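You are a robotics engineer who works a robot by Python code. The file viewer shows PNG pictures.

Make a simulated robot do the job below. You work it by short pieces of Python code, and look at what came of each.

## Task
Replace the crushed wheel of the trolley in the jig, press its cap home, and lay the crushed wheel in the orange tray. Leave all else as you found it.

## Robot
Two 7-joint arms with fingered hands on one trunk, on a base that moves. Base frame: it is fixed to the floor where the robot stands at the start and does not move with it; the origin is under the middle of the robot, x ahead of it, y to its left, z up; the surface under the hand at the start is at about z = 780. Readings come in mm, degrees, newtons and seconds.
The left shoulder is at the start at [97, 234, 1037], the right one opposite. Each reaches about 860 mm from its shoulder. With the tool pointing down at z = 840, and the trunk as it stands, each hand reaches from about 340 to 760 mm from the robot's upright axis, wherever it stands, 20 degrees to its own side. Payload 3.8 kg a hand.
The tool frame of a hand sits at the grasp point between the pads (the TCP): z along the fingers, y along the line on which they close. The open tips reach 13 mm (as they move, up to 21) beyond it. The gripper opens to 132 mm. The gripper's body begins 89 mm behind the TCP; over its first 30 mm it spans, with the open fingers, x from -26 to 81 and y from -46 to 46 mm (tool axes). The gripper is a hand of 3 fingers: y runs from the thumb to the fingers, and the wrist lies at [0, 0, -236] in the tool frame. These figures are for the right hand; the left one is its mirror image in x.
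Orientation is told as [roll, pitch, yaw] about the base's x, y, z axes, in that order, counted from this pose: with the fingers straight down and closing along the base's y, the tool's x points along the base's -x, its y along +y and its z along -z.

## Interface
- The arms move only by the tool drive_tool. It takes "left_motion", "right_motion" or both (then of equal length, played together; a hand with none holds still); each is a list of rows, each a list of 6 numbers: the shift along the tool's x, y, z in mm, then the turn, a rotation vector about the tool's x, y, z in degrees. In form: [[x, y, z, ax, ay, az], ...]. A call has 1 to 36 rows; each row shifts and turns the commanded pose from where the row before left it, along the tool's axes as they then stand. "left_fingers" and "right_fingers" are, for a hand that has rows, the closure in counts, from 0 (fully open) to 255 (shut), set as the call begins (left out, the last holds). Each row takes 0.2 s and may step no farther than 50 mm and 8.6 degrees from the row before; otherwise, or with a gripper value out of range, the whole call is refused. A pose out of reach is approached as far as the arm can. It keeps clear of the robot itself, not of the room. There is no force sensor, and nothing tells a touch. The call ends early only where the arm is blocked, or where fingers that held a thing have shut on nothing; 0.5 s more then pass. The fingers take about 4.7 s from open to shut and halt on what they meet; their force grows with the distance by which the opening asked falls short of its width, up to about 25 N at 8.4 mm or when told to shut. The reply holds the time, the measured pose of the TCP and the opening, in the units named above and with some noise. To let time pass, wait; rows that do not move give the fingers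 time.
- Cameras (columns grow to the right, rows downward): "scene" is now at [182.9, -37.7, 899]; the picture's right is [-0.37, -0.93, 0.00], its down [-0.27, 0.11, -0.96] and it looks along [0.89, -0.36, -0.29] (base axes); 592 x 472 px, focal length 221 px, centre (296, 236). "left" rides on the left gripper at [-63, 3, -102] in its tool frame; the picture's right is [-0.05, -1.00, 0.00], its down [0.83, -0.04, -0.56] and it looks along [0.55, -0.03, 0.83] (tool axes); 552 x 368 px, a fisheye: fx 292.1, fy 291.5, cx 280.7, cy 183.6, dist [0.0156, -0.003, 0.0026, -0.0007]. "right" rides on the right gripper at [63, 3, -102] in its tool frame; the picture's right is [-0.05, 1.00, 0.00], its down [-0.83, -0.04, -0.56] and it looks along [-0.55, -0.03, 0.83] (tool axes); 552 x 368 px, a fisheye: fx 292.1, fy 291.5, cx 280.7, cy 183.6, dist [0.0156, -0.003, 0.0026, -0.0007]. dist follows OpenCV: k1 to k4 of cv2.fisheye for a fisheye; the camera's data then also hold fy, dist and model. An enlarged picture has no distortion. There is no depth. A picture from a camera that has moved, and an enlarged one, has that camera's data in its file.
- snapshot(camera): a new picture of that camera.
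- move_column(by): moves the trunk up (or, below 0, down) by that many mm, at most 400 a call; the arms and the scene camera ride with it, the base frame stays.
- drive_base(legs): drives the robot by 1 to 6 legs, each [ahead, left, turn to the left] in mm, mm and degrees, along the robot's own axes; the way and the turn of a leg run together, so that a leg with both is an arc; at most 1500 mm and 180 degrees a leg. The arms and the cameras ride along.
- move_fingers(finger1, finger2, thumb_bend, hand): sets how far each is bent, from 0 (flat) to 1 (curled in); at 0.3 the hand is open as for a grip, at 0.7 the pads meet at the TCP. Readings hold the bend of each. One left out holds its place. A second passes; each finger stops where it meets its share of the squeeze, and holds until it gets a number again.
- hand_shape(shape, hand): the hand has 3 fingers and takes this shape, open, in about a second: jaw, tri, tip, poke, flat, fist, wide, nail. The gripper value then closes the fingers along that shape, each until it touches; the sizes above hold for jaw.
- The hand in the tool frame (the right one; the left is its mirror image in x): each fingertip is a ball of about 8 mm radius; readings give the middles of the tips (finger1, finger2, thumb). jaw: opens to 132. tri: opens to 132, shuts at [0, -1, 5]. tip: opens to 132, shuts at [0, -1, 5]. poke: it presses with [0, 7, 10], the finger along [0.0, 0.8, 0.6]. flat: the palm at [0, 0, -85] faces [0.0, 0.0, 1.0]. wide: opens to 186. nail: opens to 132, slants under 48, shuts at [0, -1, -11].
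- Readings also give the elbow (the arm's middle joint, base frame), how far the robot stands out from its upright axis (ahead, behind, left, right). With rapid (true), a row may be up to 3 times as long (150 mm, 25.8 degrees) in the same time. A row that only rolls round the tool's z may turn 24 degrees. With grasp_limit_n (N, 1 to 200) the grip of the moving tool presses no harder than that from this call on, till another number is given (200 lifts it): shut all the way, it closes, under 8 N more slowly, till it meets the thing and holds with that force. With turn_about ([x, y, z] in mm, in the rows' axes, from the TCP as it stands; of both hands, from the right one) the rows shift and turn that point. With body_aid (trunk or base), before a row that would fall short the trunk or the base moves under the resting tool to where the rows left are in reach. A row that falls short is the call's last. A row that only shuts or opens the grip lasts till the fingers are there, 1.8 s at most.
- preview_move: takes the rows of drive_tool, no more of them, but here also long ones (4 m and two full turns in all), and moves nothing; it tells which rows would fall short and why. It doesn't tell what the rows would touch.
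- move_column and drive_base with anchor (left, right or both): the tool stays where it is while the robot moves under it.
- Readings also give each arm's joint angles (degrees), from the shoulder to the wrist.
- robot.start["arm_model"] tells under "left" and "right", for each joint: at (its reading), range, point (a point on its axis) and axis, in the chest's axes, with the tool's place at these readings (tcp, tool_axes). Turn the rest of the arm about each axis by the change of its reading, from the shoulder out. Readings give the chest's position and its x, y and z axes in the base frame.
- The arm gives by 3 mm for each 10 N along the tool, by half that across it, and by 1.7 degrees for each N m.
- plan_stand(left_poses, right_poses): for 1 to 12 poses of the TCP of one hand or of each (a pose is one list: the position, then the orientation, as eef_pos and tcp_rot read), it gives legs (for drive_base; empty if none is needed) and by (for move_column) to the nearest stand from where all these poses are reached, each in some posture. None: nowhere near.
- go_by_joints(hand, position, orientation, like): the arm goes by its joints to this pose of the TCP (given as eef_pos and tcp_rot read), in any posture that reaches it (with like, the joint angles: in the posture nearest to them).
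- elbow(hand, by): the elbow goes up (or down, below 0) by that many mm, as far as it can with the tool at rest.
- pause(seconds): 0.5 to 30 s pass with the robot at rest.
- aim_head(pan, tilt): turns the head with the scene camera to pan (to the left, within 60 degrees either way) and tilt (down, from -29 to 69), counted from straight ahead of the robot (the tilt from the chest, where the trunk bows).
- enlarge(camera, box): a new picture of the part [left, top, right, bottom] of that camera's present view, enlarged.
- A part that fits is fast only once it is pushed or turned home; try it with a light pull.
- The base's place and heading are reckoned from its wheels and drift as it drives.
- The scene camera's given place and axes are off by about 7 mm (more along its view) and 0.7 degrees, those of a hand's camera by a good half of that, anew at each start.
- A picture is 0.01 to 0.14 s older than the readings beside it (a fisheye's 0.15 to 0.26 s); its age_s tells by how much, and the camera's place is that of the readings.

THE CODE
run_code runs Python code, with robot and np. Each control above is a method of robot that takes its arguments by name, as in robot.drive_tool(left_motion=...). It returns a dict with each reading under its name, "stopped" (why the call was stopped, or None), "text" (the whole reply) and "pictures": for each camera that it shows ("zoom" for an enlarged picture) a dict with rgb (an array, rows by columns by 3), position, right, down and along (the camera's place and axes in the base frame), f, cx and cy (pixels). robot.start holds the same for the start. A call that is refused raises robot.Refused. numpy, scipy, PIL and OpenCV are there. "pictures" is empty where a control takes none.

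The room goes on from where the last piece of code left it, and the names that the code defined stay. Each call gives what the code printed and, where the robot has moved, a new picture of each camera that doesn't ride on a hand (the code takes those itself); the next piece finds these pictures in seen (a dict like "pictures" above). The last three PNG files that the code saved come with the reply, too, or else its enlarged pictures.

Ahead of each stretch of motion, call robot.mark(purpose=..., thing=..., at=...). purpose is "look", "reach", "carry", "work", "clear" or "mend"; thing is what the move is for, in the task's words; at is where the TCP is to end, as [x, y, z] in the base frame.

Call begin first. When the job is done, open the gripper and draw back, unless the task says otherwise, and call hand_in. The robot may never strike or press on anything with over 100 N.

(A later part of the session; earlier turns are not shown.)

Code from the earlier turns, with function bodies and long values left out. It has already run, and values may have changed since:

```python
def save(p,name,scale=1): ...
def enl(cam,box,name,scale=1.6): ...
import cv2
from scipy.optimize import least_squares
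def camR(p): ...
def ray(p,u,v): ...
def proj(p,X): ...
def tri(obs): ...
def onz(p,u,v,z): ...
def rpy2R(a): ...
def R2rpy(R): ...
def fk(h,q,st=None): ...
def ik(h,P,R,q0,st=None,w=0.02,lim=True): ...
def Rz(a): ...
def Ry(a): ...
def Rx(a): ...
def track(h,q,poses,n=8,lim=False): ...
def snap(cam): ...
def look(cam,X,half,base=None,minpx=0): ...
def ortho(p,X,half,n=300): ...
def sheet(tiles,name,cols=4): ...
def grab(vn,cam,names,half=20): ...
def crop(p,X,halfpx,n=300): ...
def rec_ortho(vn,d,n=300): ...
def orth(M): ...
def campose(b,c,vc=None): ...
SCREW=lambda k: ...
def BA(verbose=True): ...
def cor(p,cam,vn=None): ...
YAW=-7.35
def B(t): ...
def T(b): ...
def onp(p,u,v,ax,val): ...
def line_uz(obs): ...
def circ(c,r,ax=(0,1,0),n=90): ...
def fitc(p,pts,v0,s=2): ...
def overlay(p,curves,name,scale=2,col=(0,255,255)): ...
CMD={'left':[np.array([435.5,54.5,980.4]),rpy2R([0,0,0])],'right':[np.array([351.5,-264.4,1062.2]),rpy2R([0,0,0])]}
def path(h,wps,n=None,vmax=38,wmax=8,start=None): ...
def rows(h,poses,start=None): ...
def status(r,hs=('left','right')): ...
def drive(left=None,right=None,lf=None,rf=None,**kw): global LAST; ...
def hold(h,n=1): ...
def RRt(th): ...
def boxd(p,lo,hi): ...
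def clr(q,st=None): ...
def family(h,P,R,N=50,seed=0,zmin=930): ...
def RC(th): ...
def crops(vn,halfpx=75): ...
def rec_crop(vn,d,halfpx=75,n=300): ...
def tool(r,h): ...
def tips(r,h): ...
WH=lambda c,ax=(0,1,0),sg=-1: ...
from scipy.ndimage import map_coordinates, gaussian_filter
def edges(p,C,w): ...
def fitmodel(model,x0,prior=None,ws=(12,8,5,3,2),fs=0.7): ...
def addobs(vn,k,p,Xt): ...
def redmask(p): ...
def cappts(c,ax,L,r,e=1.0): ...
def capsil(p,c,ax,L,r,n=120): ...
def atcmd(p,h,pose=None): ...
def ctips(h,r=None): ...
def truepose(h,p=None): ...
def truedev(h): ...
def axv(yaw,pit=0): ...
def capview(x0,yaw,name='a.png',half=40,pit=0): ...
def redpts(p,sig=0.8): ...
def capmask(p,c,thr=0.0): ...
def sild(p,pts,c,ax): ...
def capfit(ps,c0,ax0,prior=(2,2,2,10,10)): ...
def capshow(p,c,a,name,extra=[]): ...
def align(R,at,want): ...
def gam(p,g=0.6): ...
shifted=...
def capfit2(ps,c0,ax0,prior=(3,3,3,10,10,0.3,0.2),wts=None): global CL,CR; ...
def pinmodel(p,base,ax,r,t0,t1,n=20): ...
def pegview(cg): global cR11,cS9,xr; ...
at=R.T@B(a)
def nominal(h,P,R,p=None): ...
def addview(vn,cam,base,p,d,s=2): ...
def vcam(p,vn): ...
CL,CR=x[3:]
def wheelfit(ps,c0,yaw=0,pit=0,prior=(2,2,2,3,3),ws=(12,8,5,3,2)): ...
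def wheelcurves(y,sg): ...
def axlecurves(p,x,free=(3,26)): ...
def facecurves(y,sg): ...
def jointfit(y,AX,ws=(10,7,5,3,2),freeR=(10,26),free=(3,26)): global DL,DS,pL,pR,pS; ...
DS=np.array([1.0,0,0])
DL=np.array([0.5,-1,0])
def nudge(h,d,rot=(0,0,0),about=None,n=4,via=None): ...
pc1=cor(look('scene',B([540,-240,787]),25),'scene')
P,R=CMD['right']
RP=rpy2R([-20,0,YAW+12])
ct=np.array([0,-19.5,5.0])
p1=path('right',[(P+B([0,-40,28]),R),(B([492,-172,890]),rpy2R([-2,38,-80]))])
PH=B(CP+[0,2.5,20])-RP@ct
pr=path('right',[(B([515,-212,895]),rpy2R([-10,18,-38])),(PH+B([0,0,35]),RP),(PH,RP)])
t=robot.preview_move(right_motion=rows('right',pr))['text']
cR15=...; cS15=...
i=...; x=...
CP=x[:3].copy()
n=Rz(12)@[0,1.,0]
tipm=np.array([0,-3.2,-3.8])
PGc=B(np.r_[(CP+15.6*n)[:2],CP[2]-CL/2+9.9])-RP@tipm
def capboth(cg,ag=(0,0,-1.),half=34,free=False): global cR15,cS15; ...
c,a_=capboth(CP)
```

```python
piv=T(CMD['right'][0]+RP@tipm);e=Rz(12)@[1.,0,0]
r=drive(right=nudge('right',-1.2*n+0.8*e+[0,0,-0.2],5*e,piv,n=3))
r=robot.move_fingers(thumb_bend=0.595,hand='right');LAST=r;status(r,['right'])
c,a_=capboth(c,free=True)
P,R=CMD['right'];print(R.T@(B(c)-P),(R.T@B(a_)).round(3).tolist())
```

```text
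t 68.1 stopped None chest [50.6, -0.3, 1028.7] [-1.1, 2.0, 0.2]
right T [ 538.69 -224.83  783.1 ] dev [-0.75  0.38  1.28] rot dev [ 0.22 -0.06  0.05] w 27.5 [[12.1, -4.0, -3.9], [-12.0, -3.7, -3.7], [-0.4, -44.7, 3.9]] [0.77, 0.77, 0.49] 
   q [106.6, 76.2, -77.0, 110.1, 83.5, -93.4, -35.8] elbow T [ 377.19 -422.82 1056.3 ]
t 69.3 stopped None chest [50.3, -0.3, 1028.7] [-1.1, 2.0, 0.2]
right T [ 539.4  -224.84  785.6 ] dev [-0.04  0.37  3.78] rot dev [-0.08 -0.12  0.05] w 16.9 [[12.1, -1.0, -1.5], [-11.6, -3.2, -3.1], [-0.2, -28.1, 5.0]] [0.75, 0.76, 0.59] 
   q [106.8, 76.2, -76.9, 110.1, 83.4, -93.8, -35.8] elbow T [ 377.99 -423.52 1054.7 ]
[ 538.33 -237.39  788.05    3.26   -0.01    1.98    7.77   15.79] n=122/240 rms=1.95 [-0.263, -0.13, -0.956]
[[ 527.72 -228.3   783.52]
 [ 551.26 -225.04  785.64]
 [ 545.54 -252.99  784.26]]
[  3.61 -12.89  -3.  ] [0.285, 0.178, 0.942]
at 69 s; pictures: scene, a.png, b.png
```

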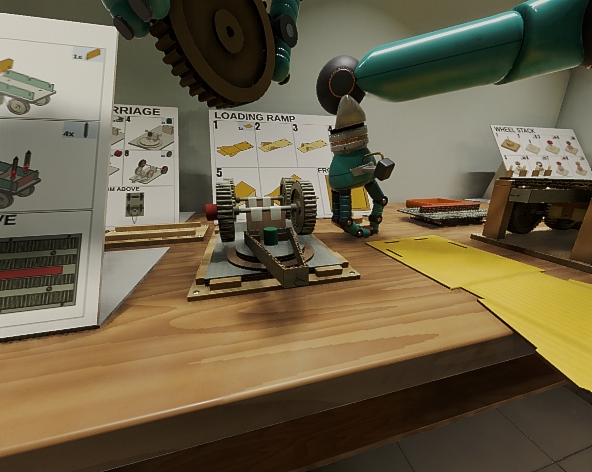

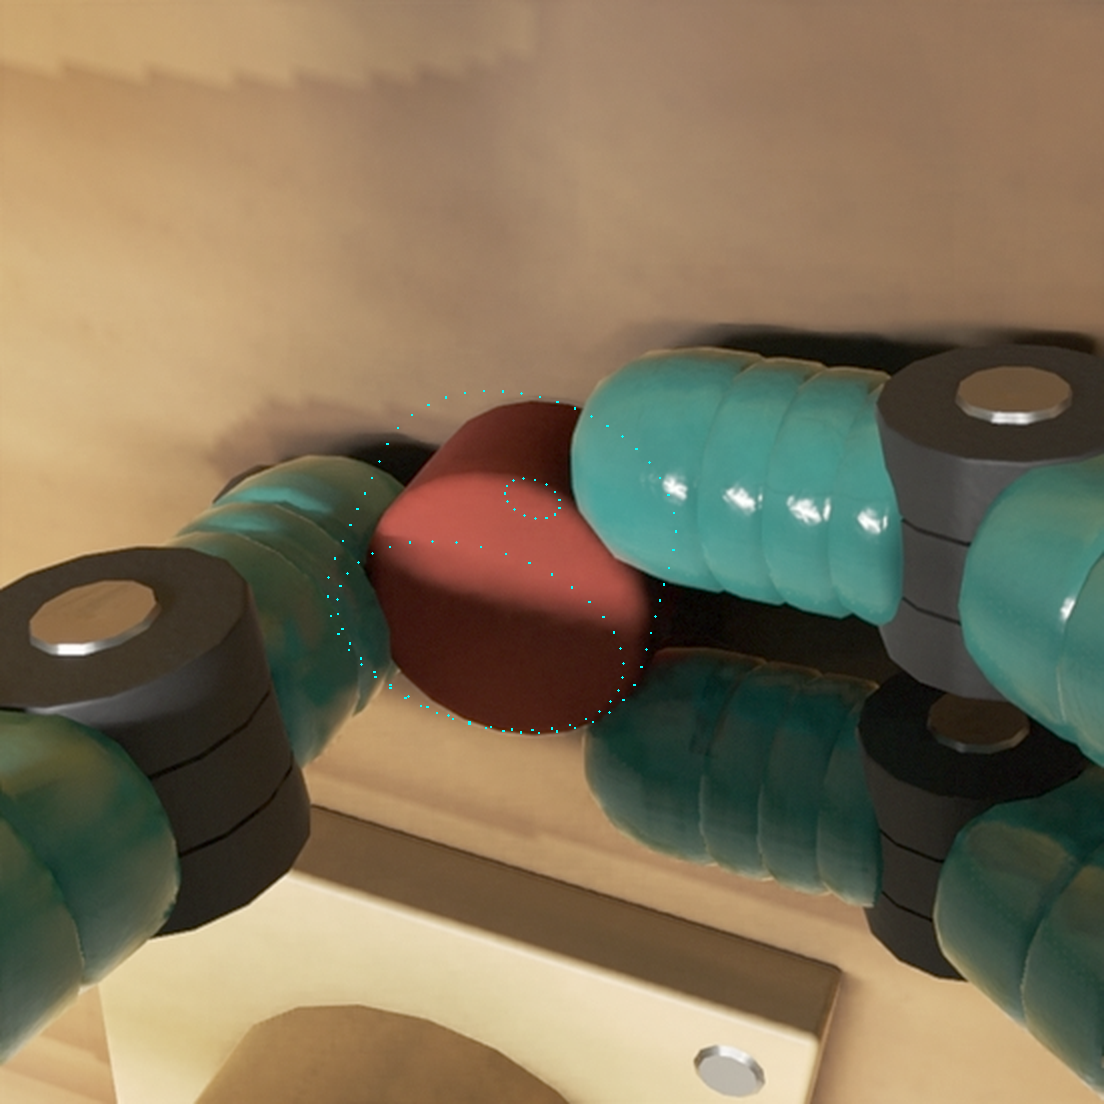

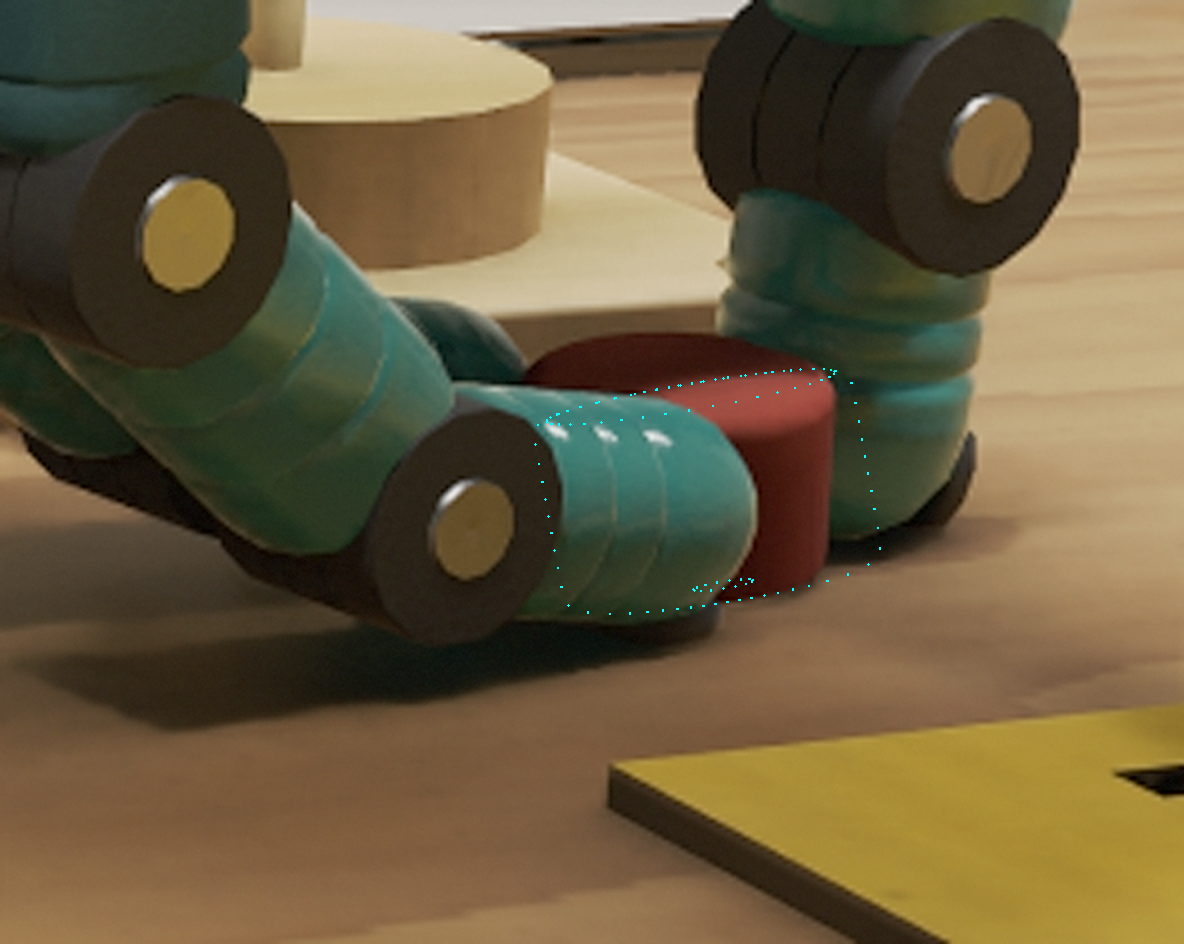

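```python
def capmask(p,c):
    a=gaussian_filter(np.asarray(p['rgb']).astype(float),(0.6,0.6,0));H,W=a.shape[:2]
    m=((a[...,0]>2.05*a[...,1]+2)&(a[...,0]>14)).astype(np.uint8)
    m=cv2.morphologyEx(m,cv2.MORPH_OPEN,np.ones((3,3),np.uint8))
    cs,_=cv2.findContours(m,cv2.RETR_EXTERNAL,cv2.CHAIN_APPROX_NONE);uv=proj(p,B(c))[0];rad=14*p['f']/(camR(p)[2]@(B(c)-p['position']))
    K=[];OK=[]
    for k in cs:
        if len(k)<25 or cv2.pointPolygonTest(k,(float(uv[0]),float(uv[1])),True)<-rad: continue
        k=k[:,0,:].astype(float);t=np.roll(k,-4,0)-np.roll(k,4,0);n=np.c_[t[:,1],-t[:,0]];n/=np.linalg.norm(n,axis=1)[:,None]+1e-9
        if ((k-k.mean(0))*n).sum()<0:n=-n
        s=np.arange(-3,5.01,0.25);Q=k[:,None]+n[:,None]*s[None,:,None]
        I=np.stack([map_coordinates(a[...,j],[Q[...,1],Q[...,0]],order=1,mode='nearest') for j in range(3)],-1)
        G=np.linalg.norm(I[:,6:]-I[:,:-6],axis=-1);k=k+n*s[3:-3][G.argmax(1)][:,None]
        g=np.zeros(len(k),bool)
        for d in (3,6):
            q=np.clip((k+d*n).round().astype(int),0,[W-1,H-1]);o=a[q[:,1],q[:,0]]
            g|=((o[:,1]>1.0*o[:,0])&(o[:,2]<0.85*o[:,1]))|(o[:,1]>1.15*o[:,0])|(o.max(1)<22)
        K.append(k+0.5);OK.append(~g)
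    return np.concatenate(K),np.concatenate(OK)
def capfit3(ps,c0,ax0,D0=None,sd=1.0,prior=(3,3,3,10,10)):
    ax0=np.array(ax0,float);e1=np.cross(ax0,[1,0,0]);e1/=np.linalg.norm(e1);e2=np.cross(ax0,e1)
    A=lambda x:(lambda v:v/np.linalg.norm(v))(ax0+np.radians(x[3])*e1+np.radians(x[4])*e2)
    D=[capmask(p,c0) for p in ps];m=len(ps)-1;x0=np.r_[c0,0,0,np.zeros(3*m) if D0 is None else np.ravel(D0)];pr=np.r_[prior,[sd]*3*m]
    cams=lambda x:[ps[0]]+[shifted(ps[j+1],x[5+3*j:8+3*j]) for j in range(m)]
    def f(x):
        r=[]
        for p,(k,ok) in zip(cams(x),D): d=sild(p,k,x[:3],A(x));r.append(np.where(ok,d,np.maximum(d,0))[::3])
        r=np.concatenate(r);return np.r_[(x-x0)/pr,np.sign(r)*fs*np.sqrt(np.log1p((r/fs)**2))]
    x=x0
    for fs in (8,3,1): s=least_squares(f,x,x_scale=pr);x=s.x
    print('cap',x[:3],'axis',A(x).round(3).tolist(),'shifts',x[5:],'rms',np.sqrt(np.mean(s.fun**2)).round(2),[int(ok.sum()) for k,ok in D]);return x[:3],A(x),cams(x)
def inhand(cg,ag):
    global ct,at
    ps=[atcmd(look('right',B(cg),36),'right'),cor(look('scene',B(cg),30),'scene')]
    c,a,cs=capfit3(ps,cg,ag,sd=1.5);capshow(gam(cs[0],0.7),c,a,'a.png');capshow(gam(cs[1],0.7),c,a,'b.png')
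    P,R=CMD['right'];ct=R.T@(B(c)-P);at=R.T@B(a);print('in tool',ct,'lean x,y',np.degrees(np.arcsin(at[:2])),'tips from mouth',(ct+at*CL/2-np.array(LAST['right_fingertips']))@at);return c,a
robot.mark(purpose='carry',thing='cap',at=[float(x) for x in B([483,-135,862])])
r=drive(right=nudge('right',[0,0,16],n=4))
c,a_=inhand([542,-240,797],[0,0,-1.])
```

```text
t 70.5 stopped None chest [50.5, -0.3, 1029.3] [-1.1, 2.0, 0.2]
right T [ 538.9  -224.91  798.9 ] dev [-0.54  0.31  1.08] rot dev [ 0.2   0.04 -0.05] w 16.2 [[11.8, 1.3, -2.4], [-11.6, -3.2, -3.1], [0.4, -27.7, 3.9]] [0.75, 0.76, 0.58] 
   q [108.9, 76.9, -77.5, 110.3, 85.2, -94.3, -36.2] elbow T [ 379.4  -422.74 1061.9 ]
cap [ 541.09 -236.61  798.21] axis [0.084, -0.122, -0.989] shifts [ 0.01  0.81 -0.34] rms 0.49 [221, 217]
in tool [  0.75 -11.2    2.59] lean x,y [-3.25  7.14] tips from mouth [10.63 10.56  7.35]
at 71 s; pictures: scene, a.png, b.png
```

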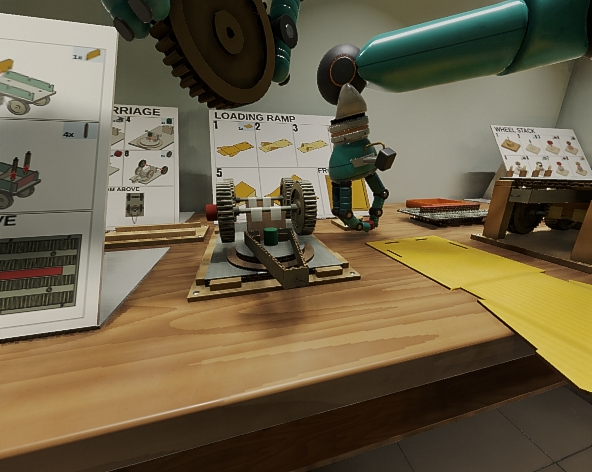

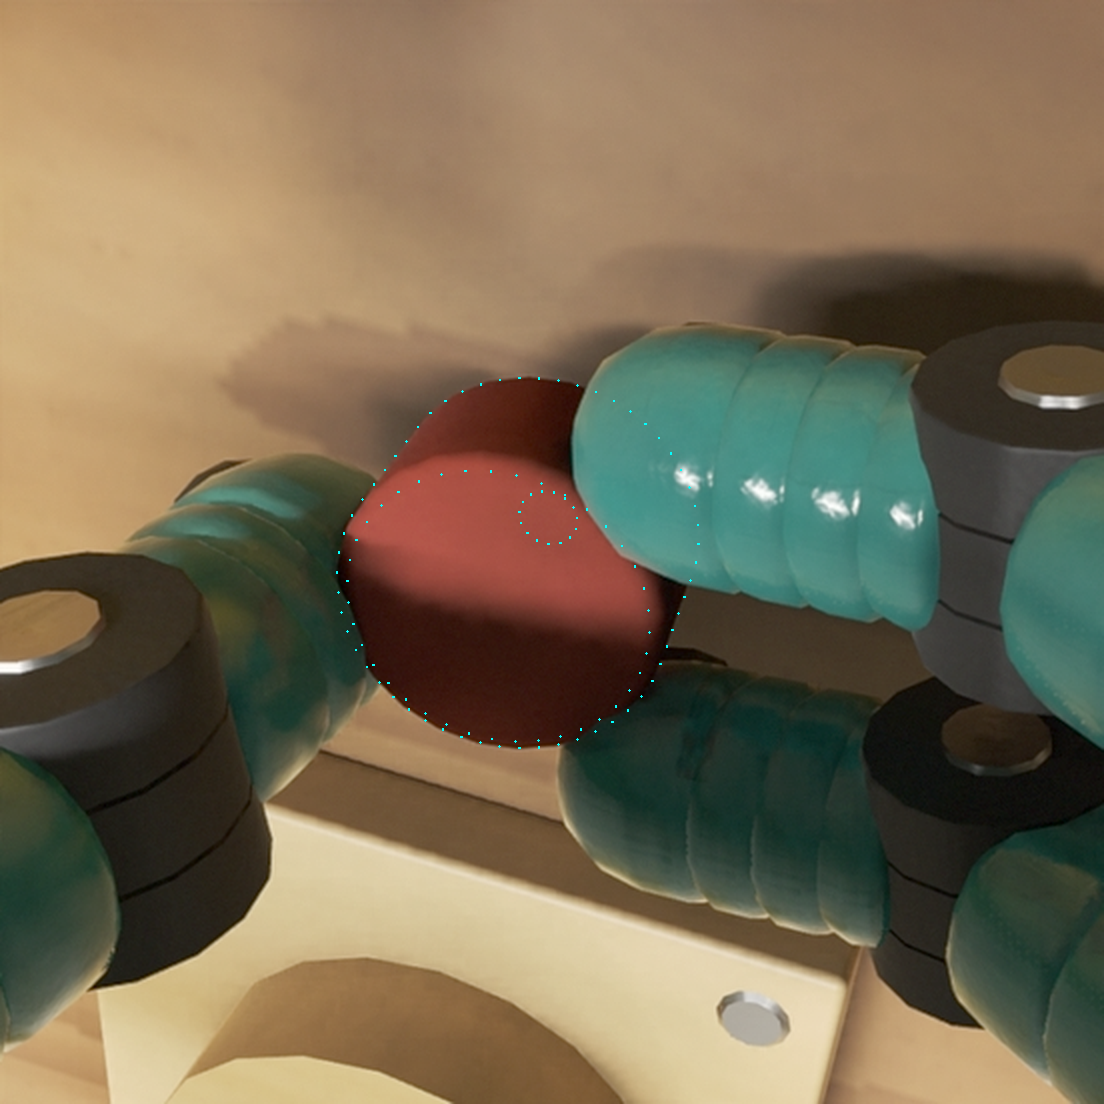

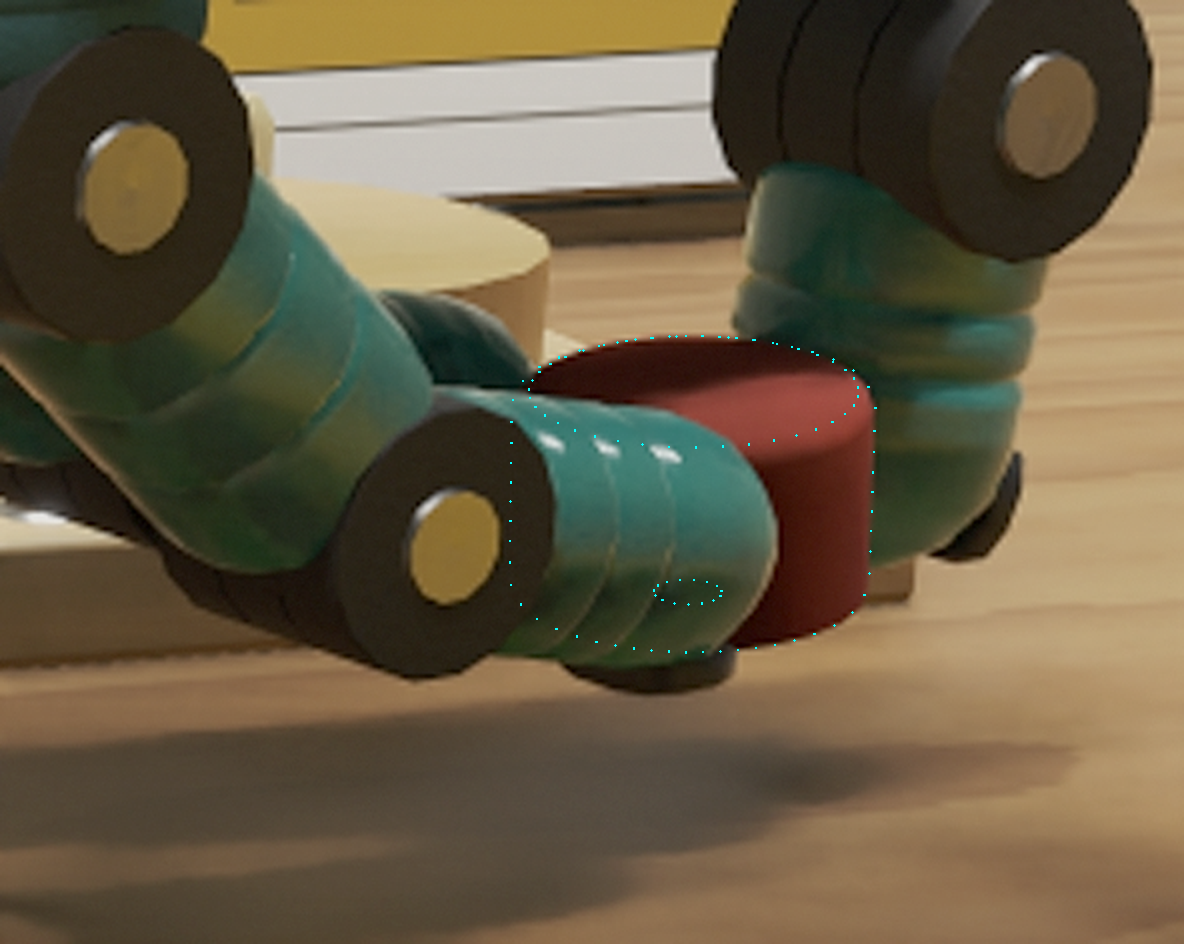

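```python
r=robot.move_fingers(finger1=0.79,finger2=0.788,hand='right');LAST=r;status(r,['right'])
c,a_=inhand(c+[0,-1,1],[0,0,-1.])
```

```text
t 71.8 stopped None chest [50.5, -0.3, 1029.3] [-1.1, 2.0, 0.2]
right T [ 538.99 -224.79  798.9 ] dev [-0.45  0.42  1.08] rot dev [0.1  0.02 0.05] w 18.7 [[11.8, 4.1, 1.9], [-12.6, -4.3, -6.0], [0.4, -27.7, 3.9]] [0.72, 0.78, 0.59] 
   q [108.9, 76.8, -77.5, 110.3, 85.2, -94.3, -36.2] elbow T [ 379.58 -421.81 1066.1 ]
cap [ 540.57 -236.77  794.93] axis [0.082, -0.264, -0.961] shifts [-0.    1.62 -0.48] rms 0.64 [231, 245]
in tool [  1.3  -10.39   5.77] lean x,y [-1.48 -0.96] tips from mouth [11.   18.13  8.17]
at 72 s; pictures: scene, a.png, b.png
```

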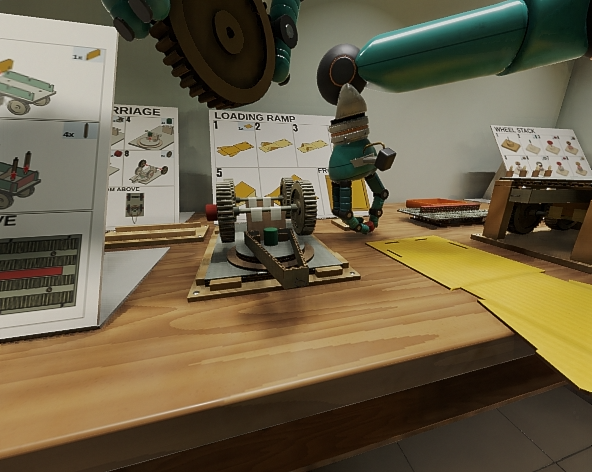

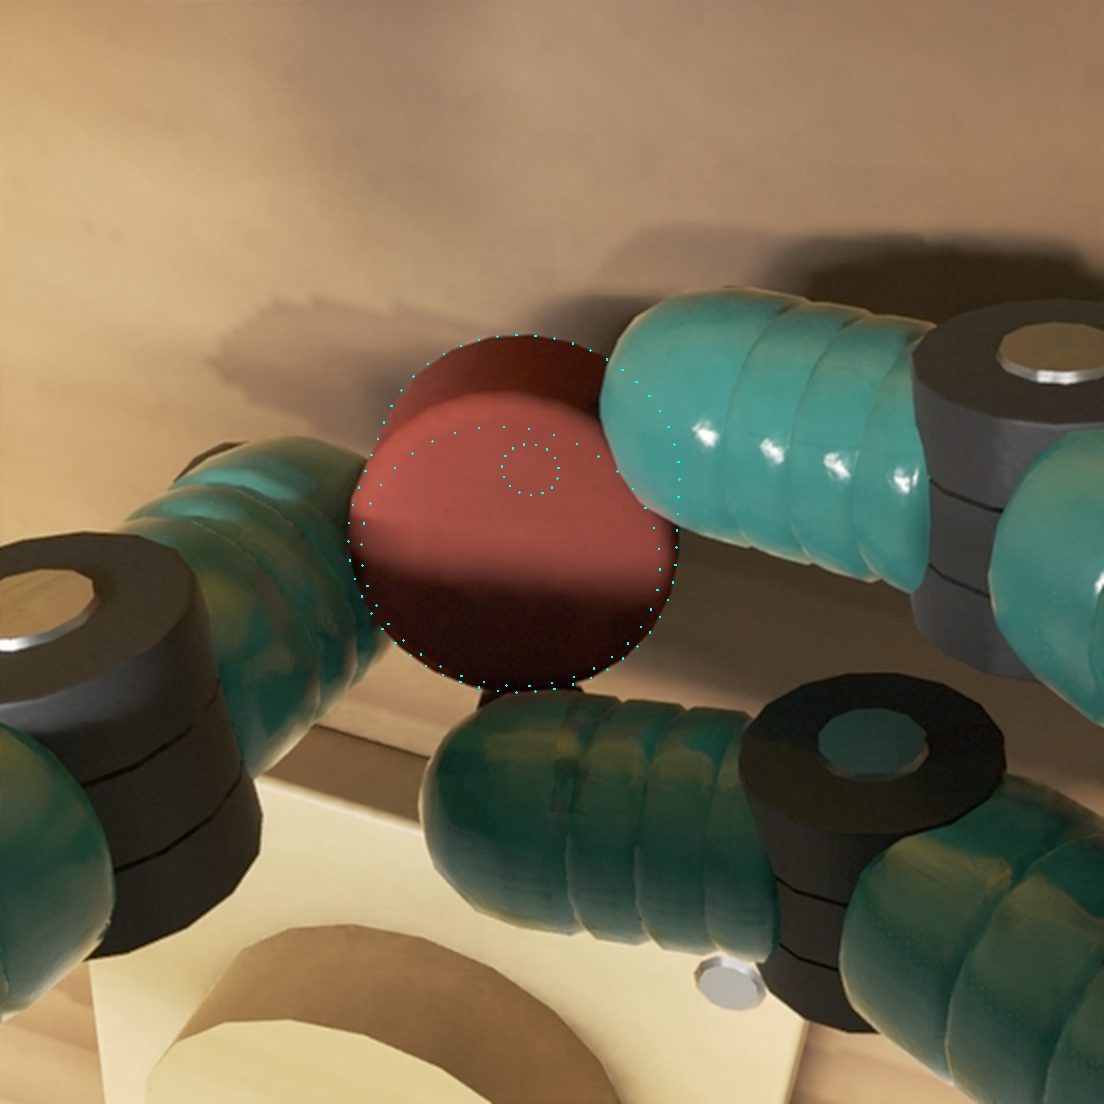

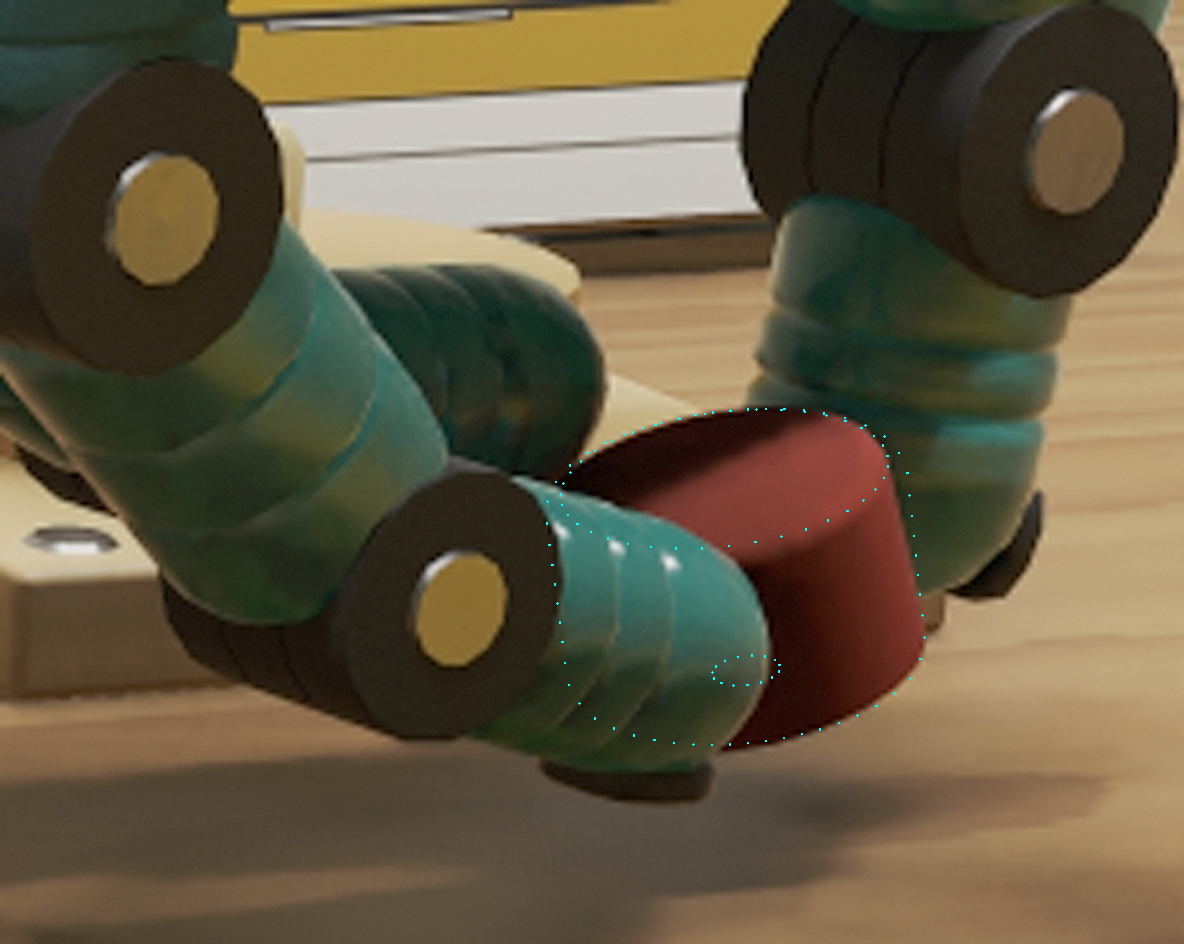

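```python
P,R=CMD['right'];Rv=align(R,at,[0,0,-1]);Pv=B([540.5,-239,779.6+CL/2])-Rv@ct
robot.mark(purpose='mend',thing='cap',at=[float(x) for x in Pv])
r=drive(right=path('right',[(Pv+B([0,0,6]),Rv),(Pv,Rv)],n=5))
c,a_=inhand([540.5,-239,786.2],[0,0,-1.])
```

```text
t 73.1 stopped None chest [50.3, -0.3, 1029.4] [-1.1, 2.0, 0.2]
right T [ 540.32 -228.86  794.1 ] dev [ 0.58 -0.23  1.97] rot dev [-0.02 -0.19  0.04] w 19.8 [[11.5, 3.8, 2.7], [-12.0, -8.1, -6.9], [-0.4, -28.7, 3.2]] [0.72, 0.79, 0.57] 
   q [103.3, 83.6, -72.7, 106.3, 96.2, -83.6, -48.0] elbow T [ 350.71 -453.56 1063.3 ]
cap [ 540.66 -239.6   786.65] axis [0.343, 0.024, -0.939] shifts [ 1.1   0.12 -2.17] rms 0.49 [275, 125]
in tool [  1.28 -11.01   5.32] lean x,y [-21.37  -3.74] tips from mouth [13.74 13.32  6.82]
at 73 s; pictures: scene, a.png, b.png
```

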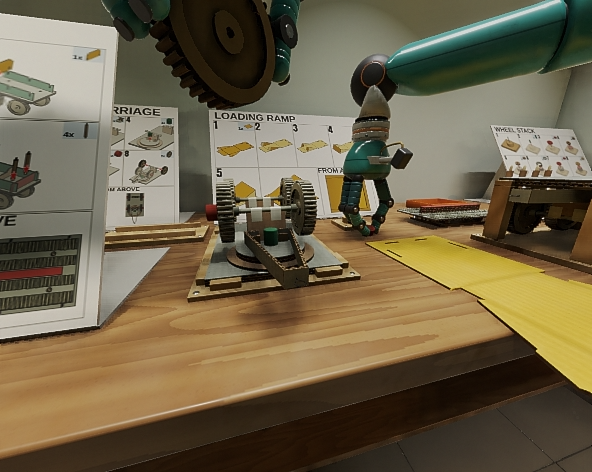

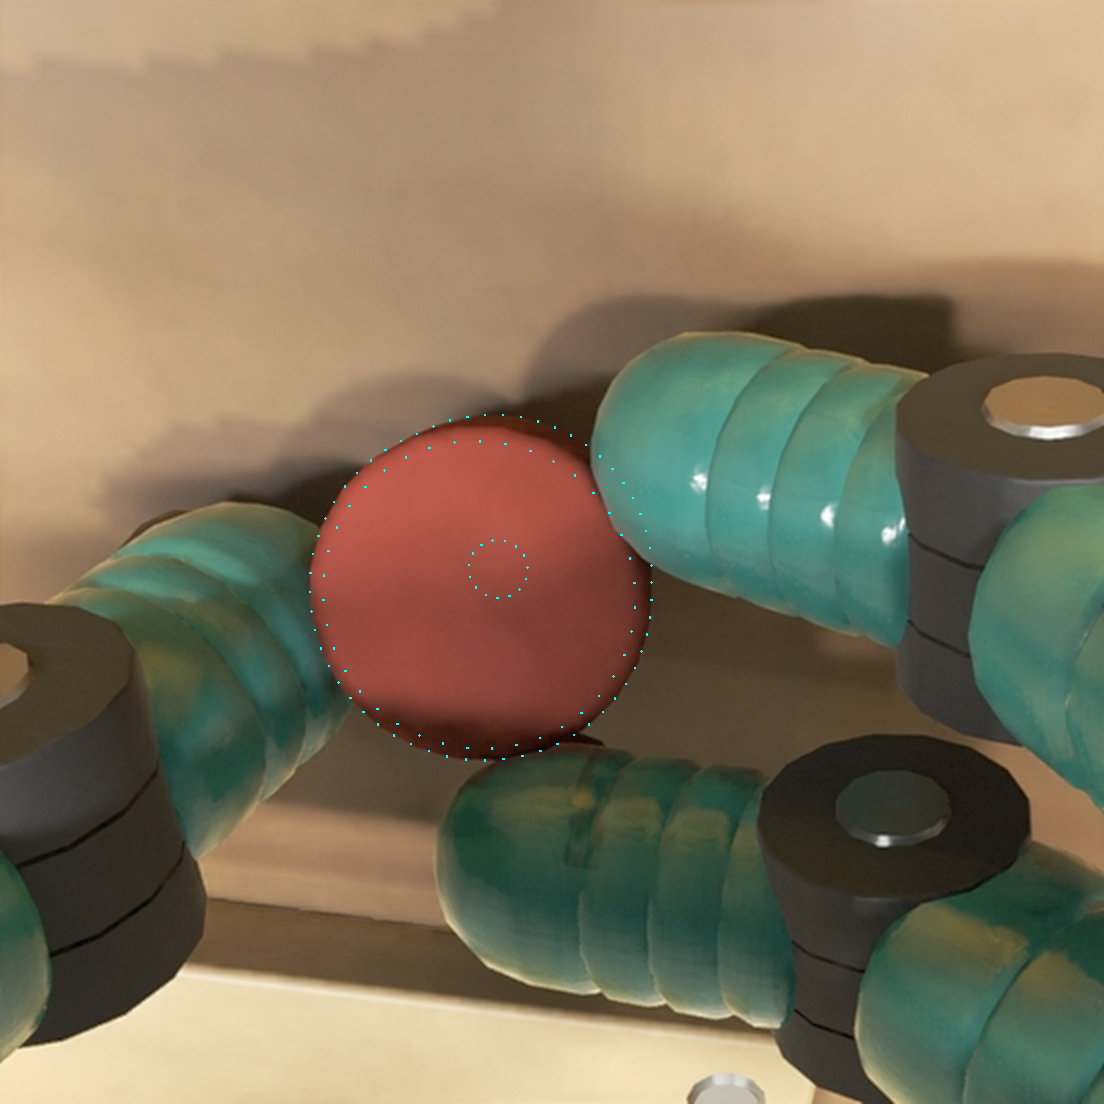

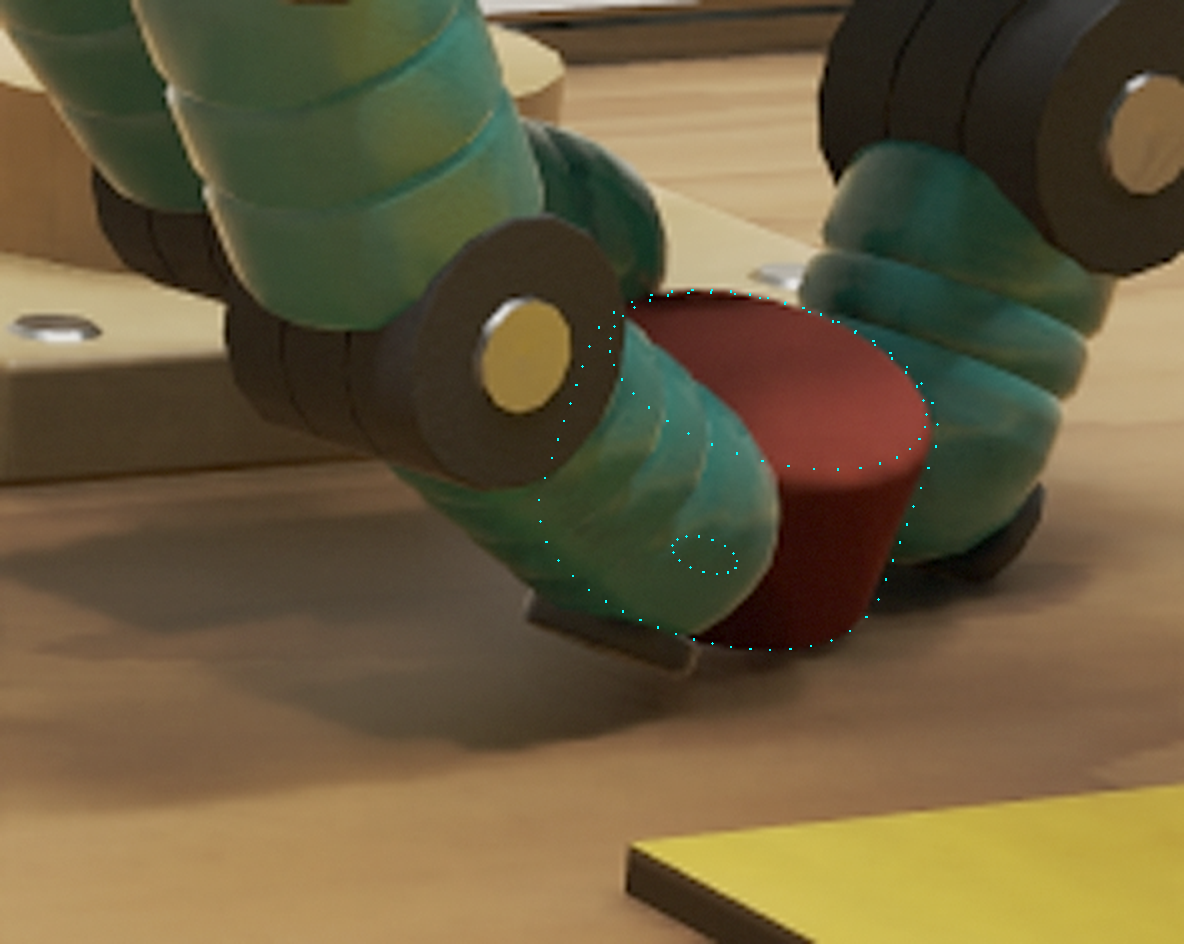

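```python
r=robot.move_fingers(finger1=0.72,thumb_bend=0.53,hand='right');LAST=r;status(r,['right'])
c,a_=inhand([539,-240,783],[0,0,-1.])
```

```text
t 74.3 stopped None chest [50.3, -0.3, 1029.4] [-1.1, 2.0, 0.2]
right T [ 540.61 -228.01  794.9 ] dev [0.87 0.62 2.77] rot dev [-0.41 -0.28  0.05] w 25.2 [[11.5, 3.8, 2.7], [-11.4, -5.4, -4.7], [-0.2, -33.4, 4.4]] [0.72, 0.78, 0.55] 
   q [103.4, 83.6, -72.8, 106.3, 95.9, -83.9, -47.8] elbow T [ 349.51 -452.91 1064.6 ]
cap [ 540.54 -241.1   782.92] axis [-0.006, 0.015, -1.0] shifts [ 0.5   0.65 -2.2 ] rms 0.56 [435, 161]
in tool [  1.62 -12.51   9.05] lean x,y [-1.32 -0.08] tips from mouth [13.21 20.07 11.19]
at 74 s; pictures: scene, a.png, b.png
```

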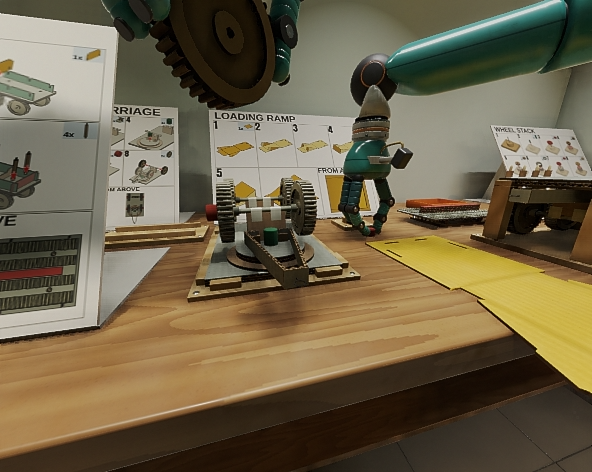

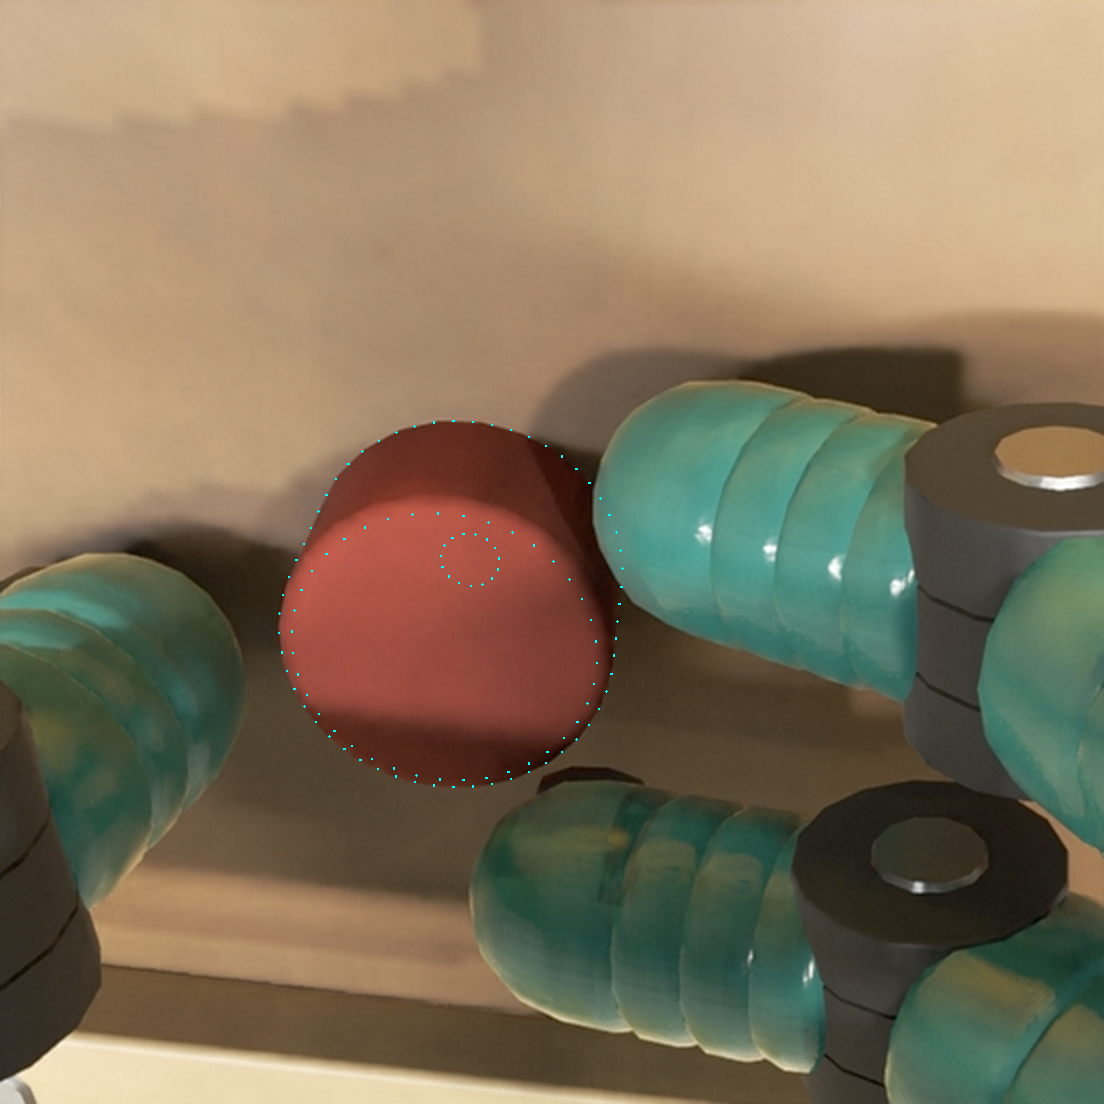

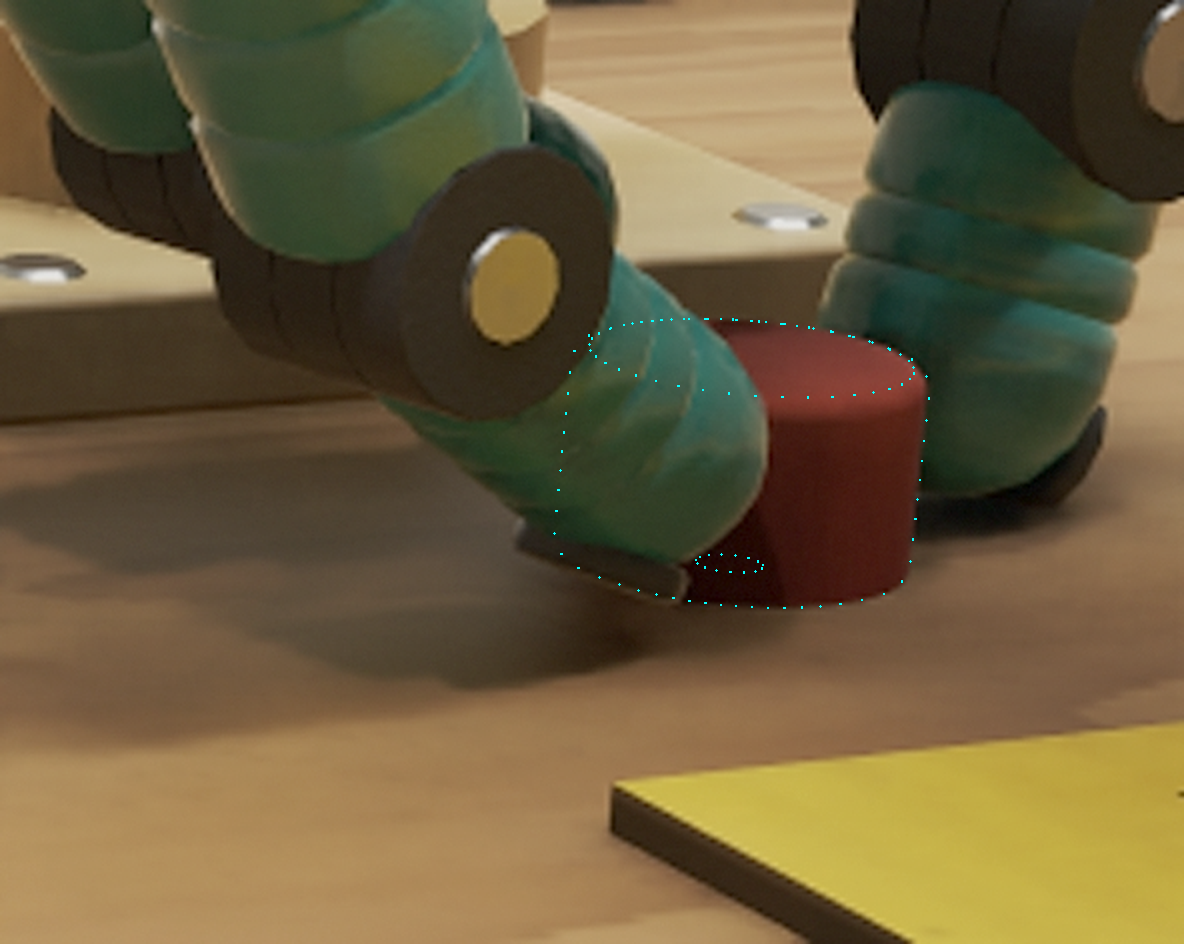

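```python
CP=c.copy()
e1=np.array([12,35,0.9]);e1/=np.linalg.norm(e1);zp=np.array([0,0,1.])-e1[2]*e1;zp/=np.linalg.norm(zp);e2=np.cross(e1,zp)
TH=np.radians(28);atp=np.cos(TH)*zp+np.sin(TH)*e2;mid=np.array([6,-0.4,4.7]);print(e2,atp)
RP=align(rpy2R([0,0,YAW-15]),atp,[0,0,-1])
PGc=B([CP[0],CP[1],CP[2]-CL/2+11.3])-RP@mid;print(T(PGc),R2rpy(RP),'cam housing',T(PGc+RP@[81,0,-89]),'wrist',T(PGc+RP@[0,0,-236]))
p1=nudge('right',[0,0.5,13],n=2)
p2=path('right',[(PGc+B([0,0,26]),align(rpy2R([0,0,YAW-5]),(atp+zp)/np.linalg.norm(atp+zp),[0,0,-1])),(PGc+B([0,0,16]),RP)],start=p1[-1],n=8)
t=robot.preview_move(right_motion=rows('right',p1+p2))['text'];print(t)
if t.startswith('every row'):
    robot.mark(purpose='mend',thing='cap',at=[float(x) for x in PGc])
    drive(right=p1);r=drive(right=p2,rf=196);print(clr(r['right_joint angles'],r))
    c,a_=inhand(CP+[0,0,1],[0,0,-1.]);tp=ctips('right');print(tp,'pinch middle',(tp[0]+tp[2])/2)
```

```text
[ 0.95 -0.32 -0.  ] [ 0.44 -0.17  0.88]
[ 543.58 -242.59  794.44] [ 11.06 -25.92 -24.9 ] cam housing [ 432.56 -225.39  837.59] wrist [ 433.39 -255.23 1002.76]
every row is in reach
right fingertips at the last pose, as now bent (base frame): [[501.0, -301.0, 804.0], [514.0, -319.0, 820.0], [498.0, -341.0, 802.0]]
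t 75.1 stopped None chest [50.5, -0.3, 1029.3] [-1.1, 2.0, 0.2]
right T [ 539.04 -226.8   806.5 ] dev [-0.69  1.33  1.37] rot dev [-0.22 -0.24  0.05] w 22.6 [[11.5, 3.8, 2.7], [-12.2, -5.6, -5.1], [-0.2, -31.8, 4.1]] [0.72, 0.78, 0.57] 
   q [104.3, 83.9, -71.9, 106.0, 97.1, -85.2, -48.2] elbow T [ 351.43 -454.48 1066.1 ]
t 77.1 stopped None chest [50.5, -0.3, 1029.3] [-1.1, 2.0, 0.2]
right T [ 543.37 -241.57  812.  ] dev [-0.21  1.02  1.56] rot dev [ 0.21 -0.04  0.11] w 30.6 [[12.6, 22.8, 5.2], [-12.2, 23.4, 4.4], [0.2, -25.3, 4.0]] [0.61, 0.61, 0.61] 
   q [95.1, 99.5, -69.7, 131.4, 67.2, -62.9, -2.3] elbow T [ 279.06 -502.33 1086.8 ]
(213, 174, 208)
cap [ 540.71 -241.22  785.3 ] axis [-0.005, 0.004, -1.0] shifts [ 0.29 -0.38  0.53] rms 0.42 [517, 552]
in tool [13.82 -3.63 20.93] lean x,y [26.26 -9.76] tips from mouth [25.48 37.26 23.87]
[[ 540.12 -216.99  804.28]
 [ 561.15 -223.18  815.93]
 [ 539.81 -266.64  802.46]] pinch middle [ 539.97 -241.81  803.37]
at 77 s; pictures: scene, a.png, b.png
```

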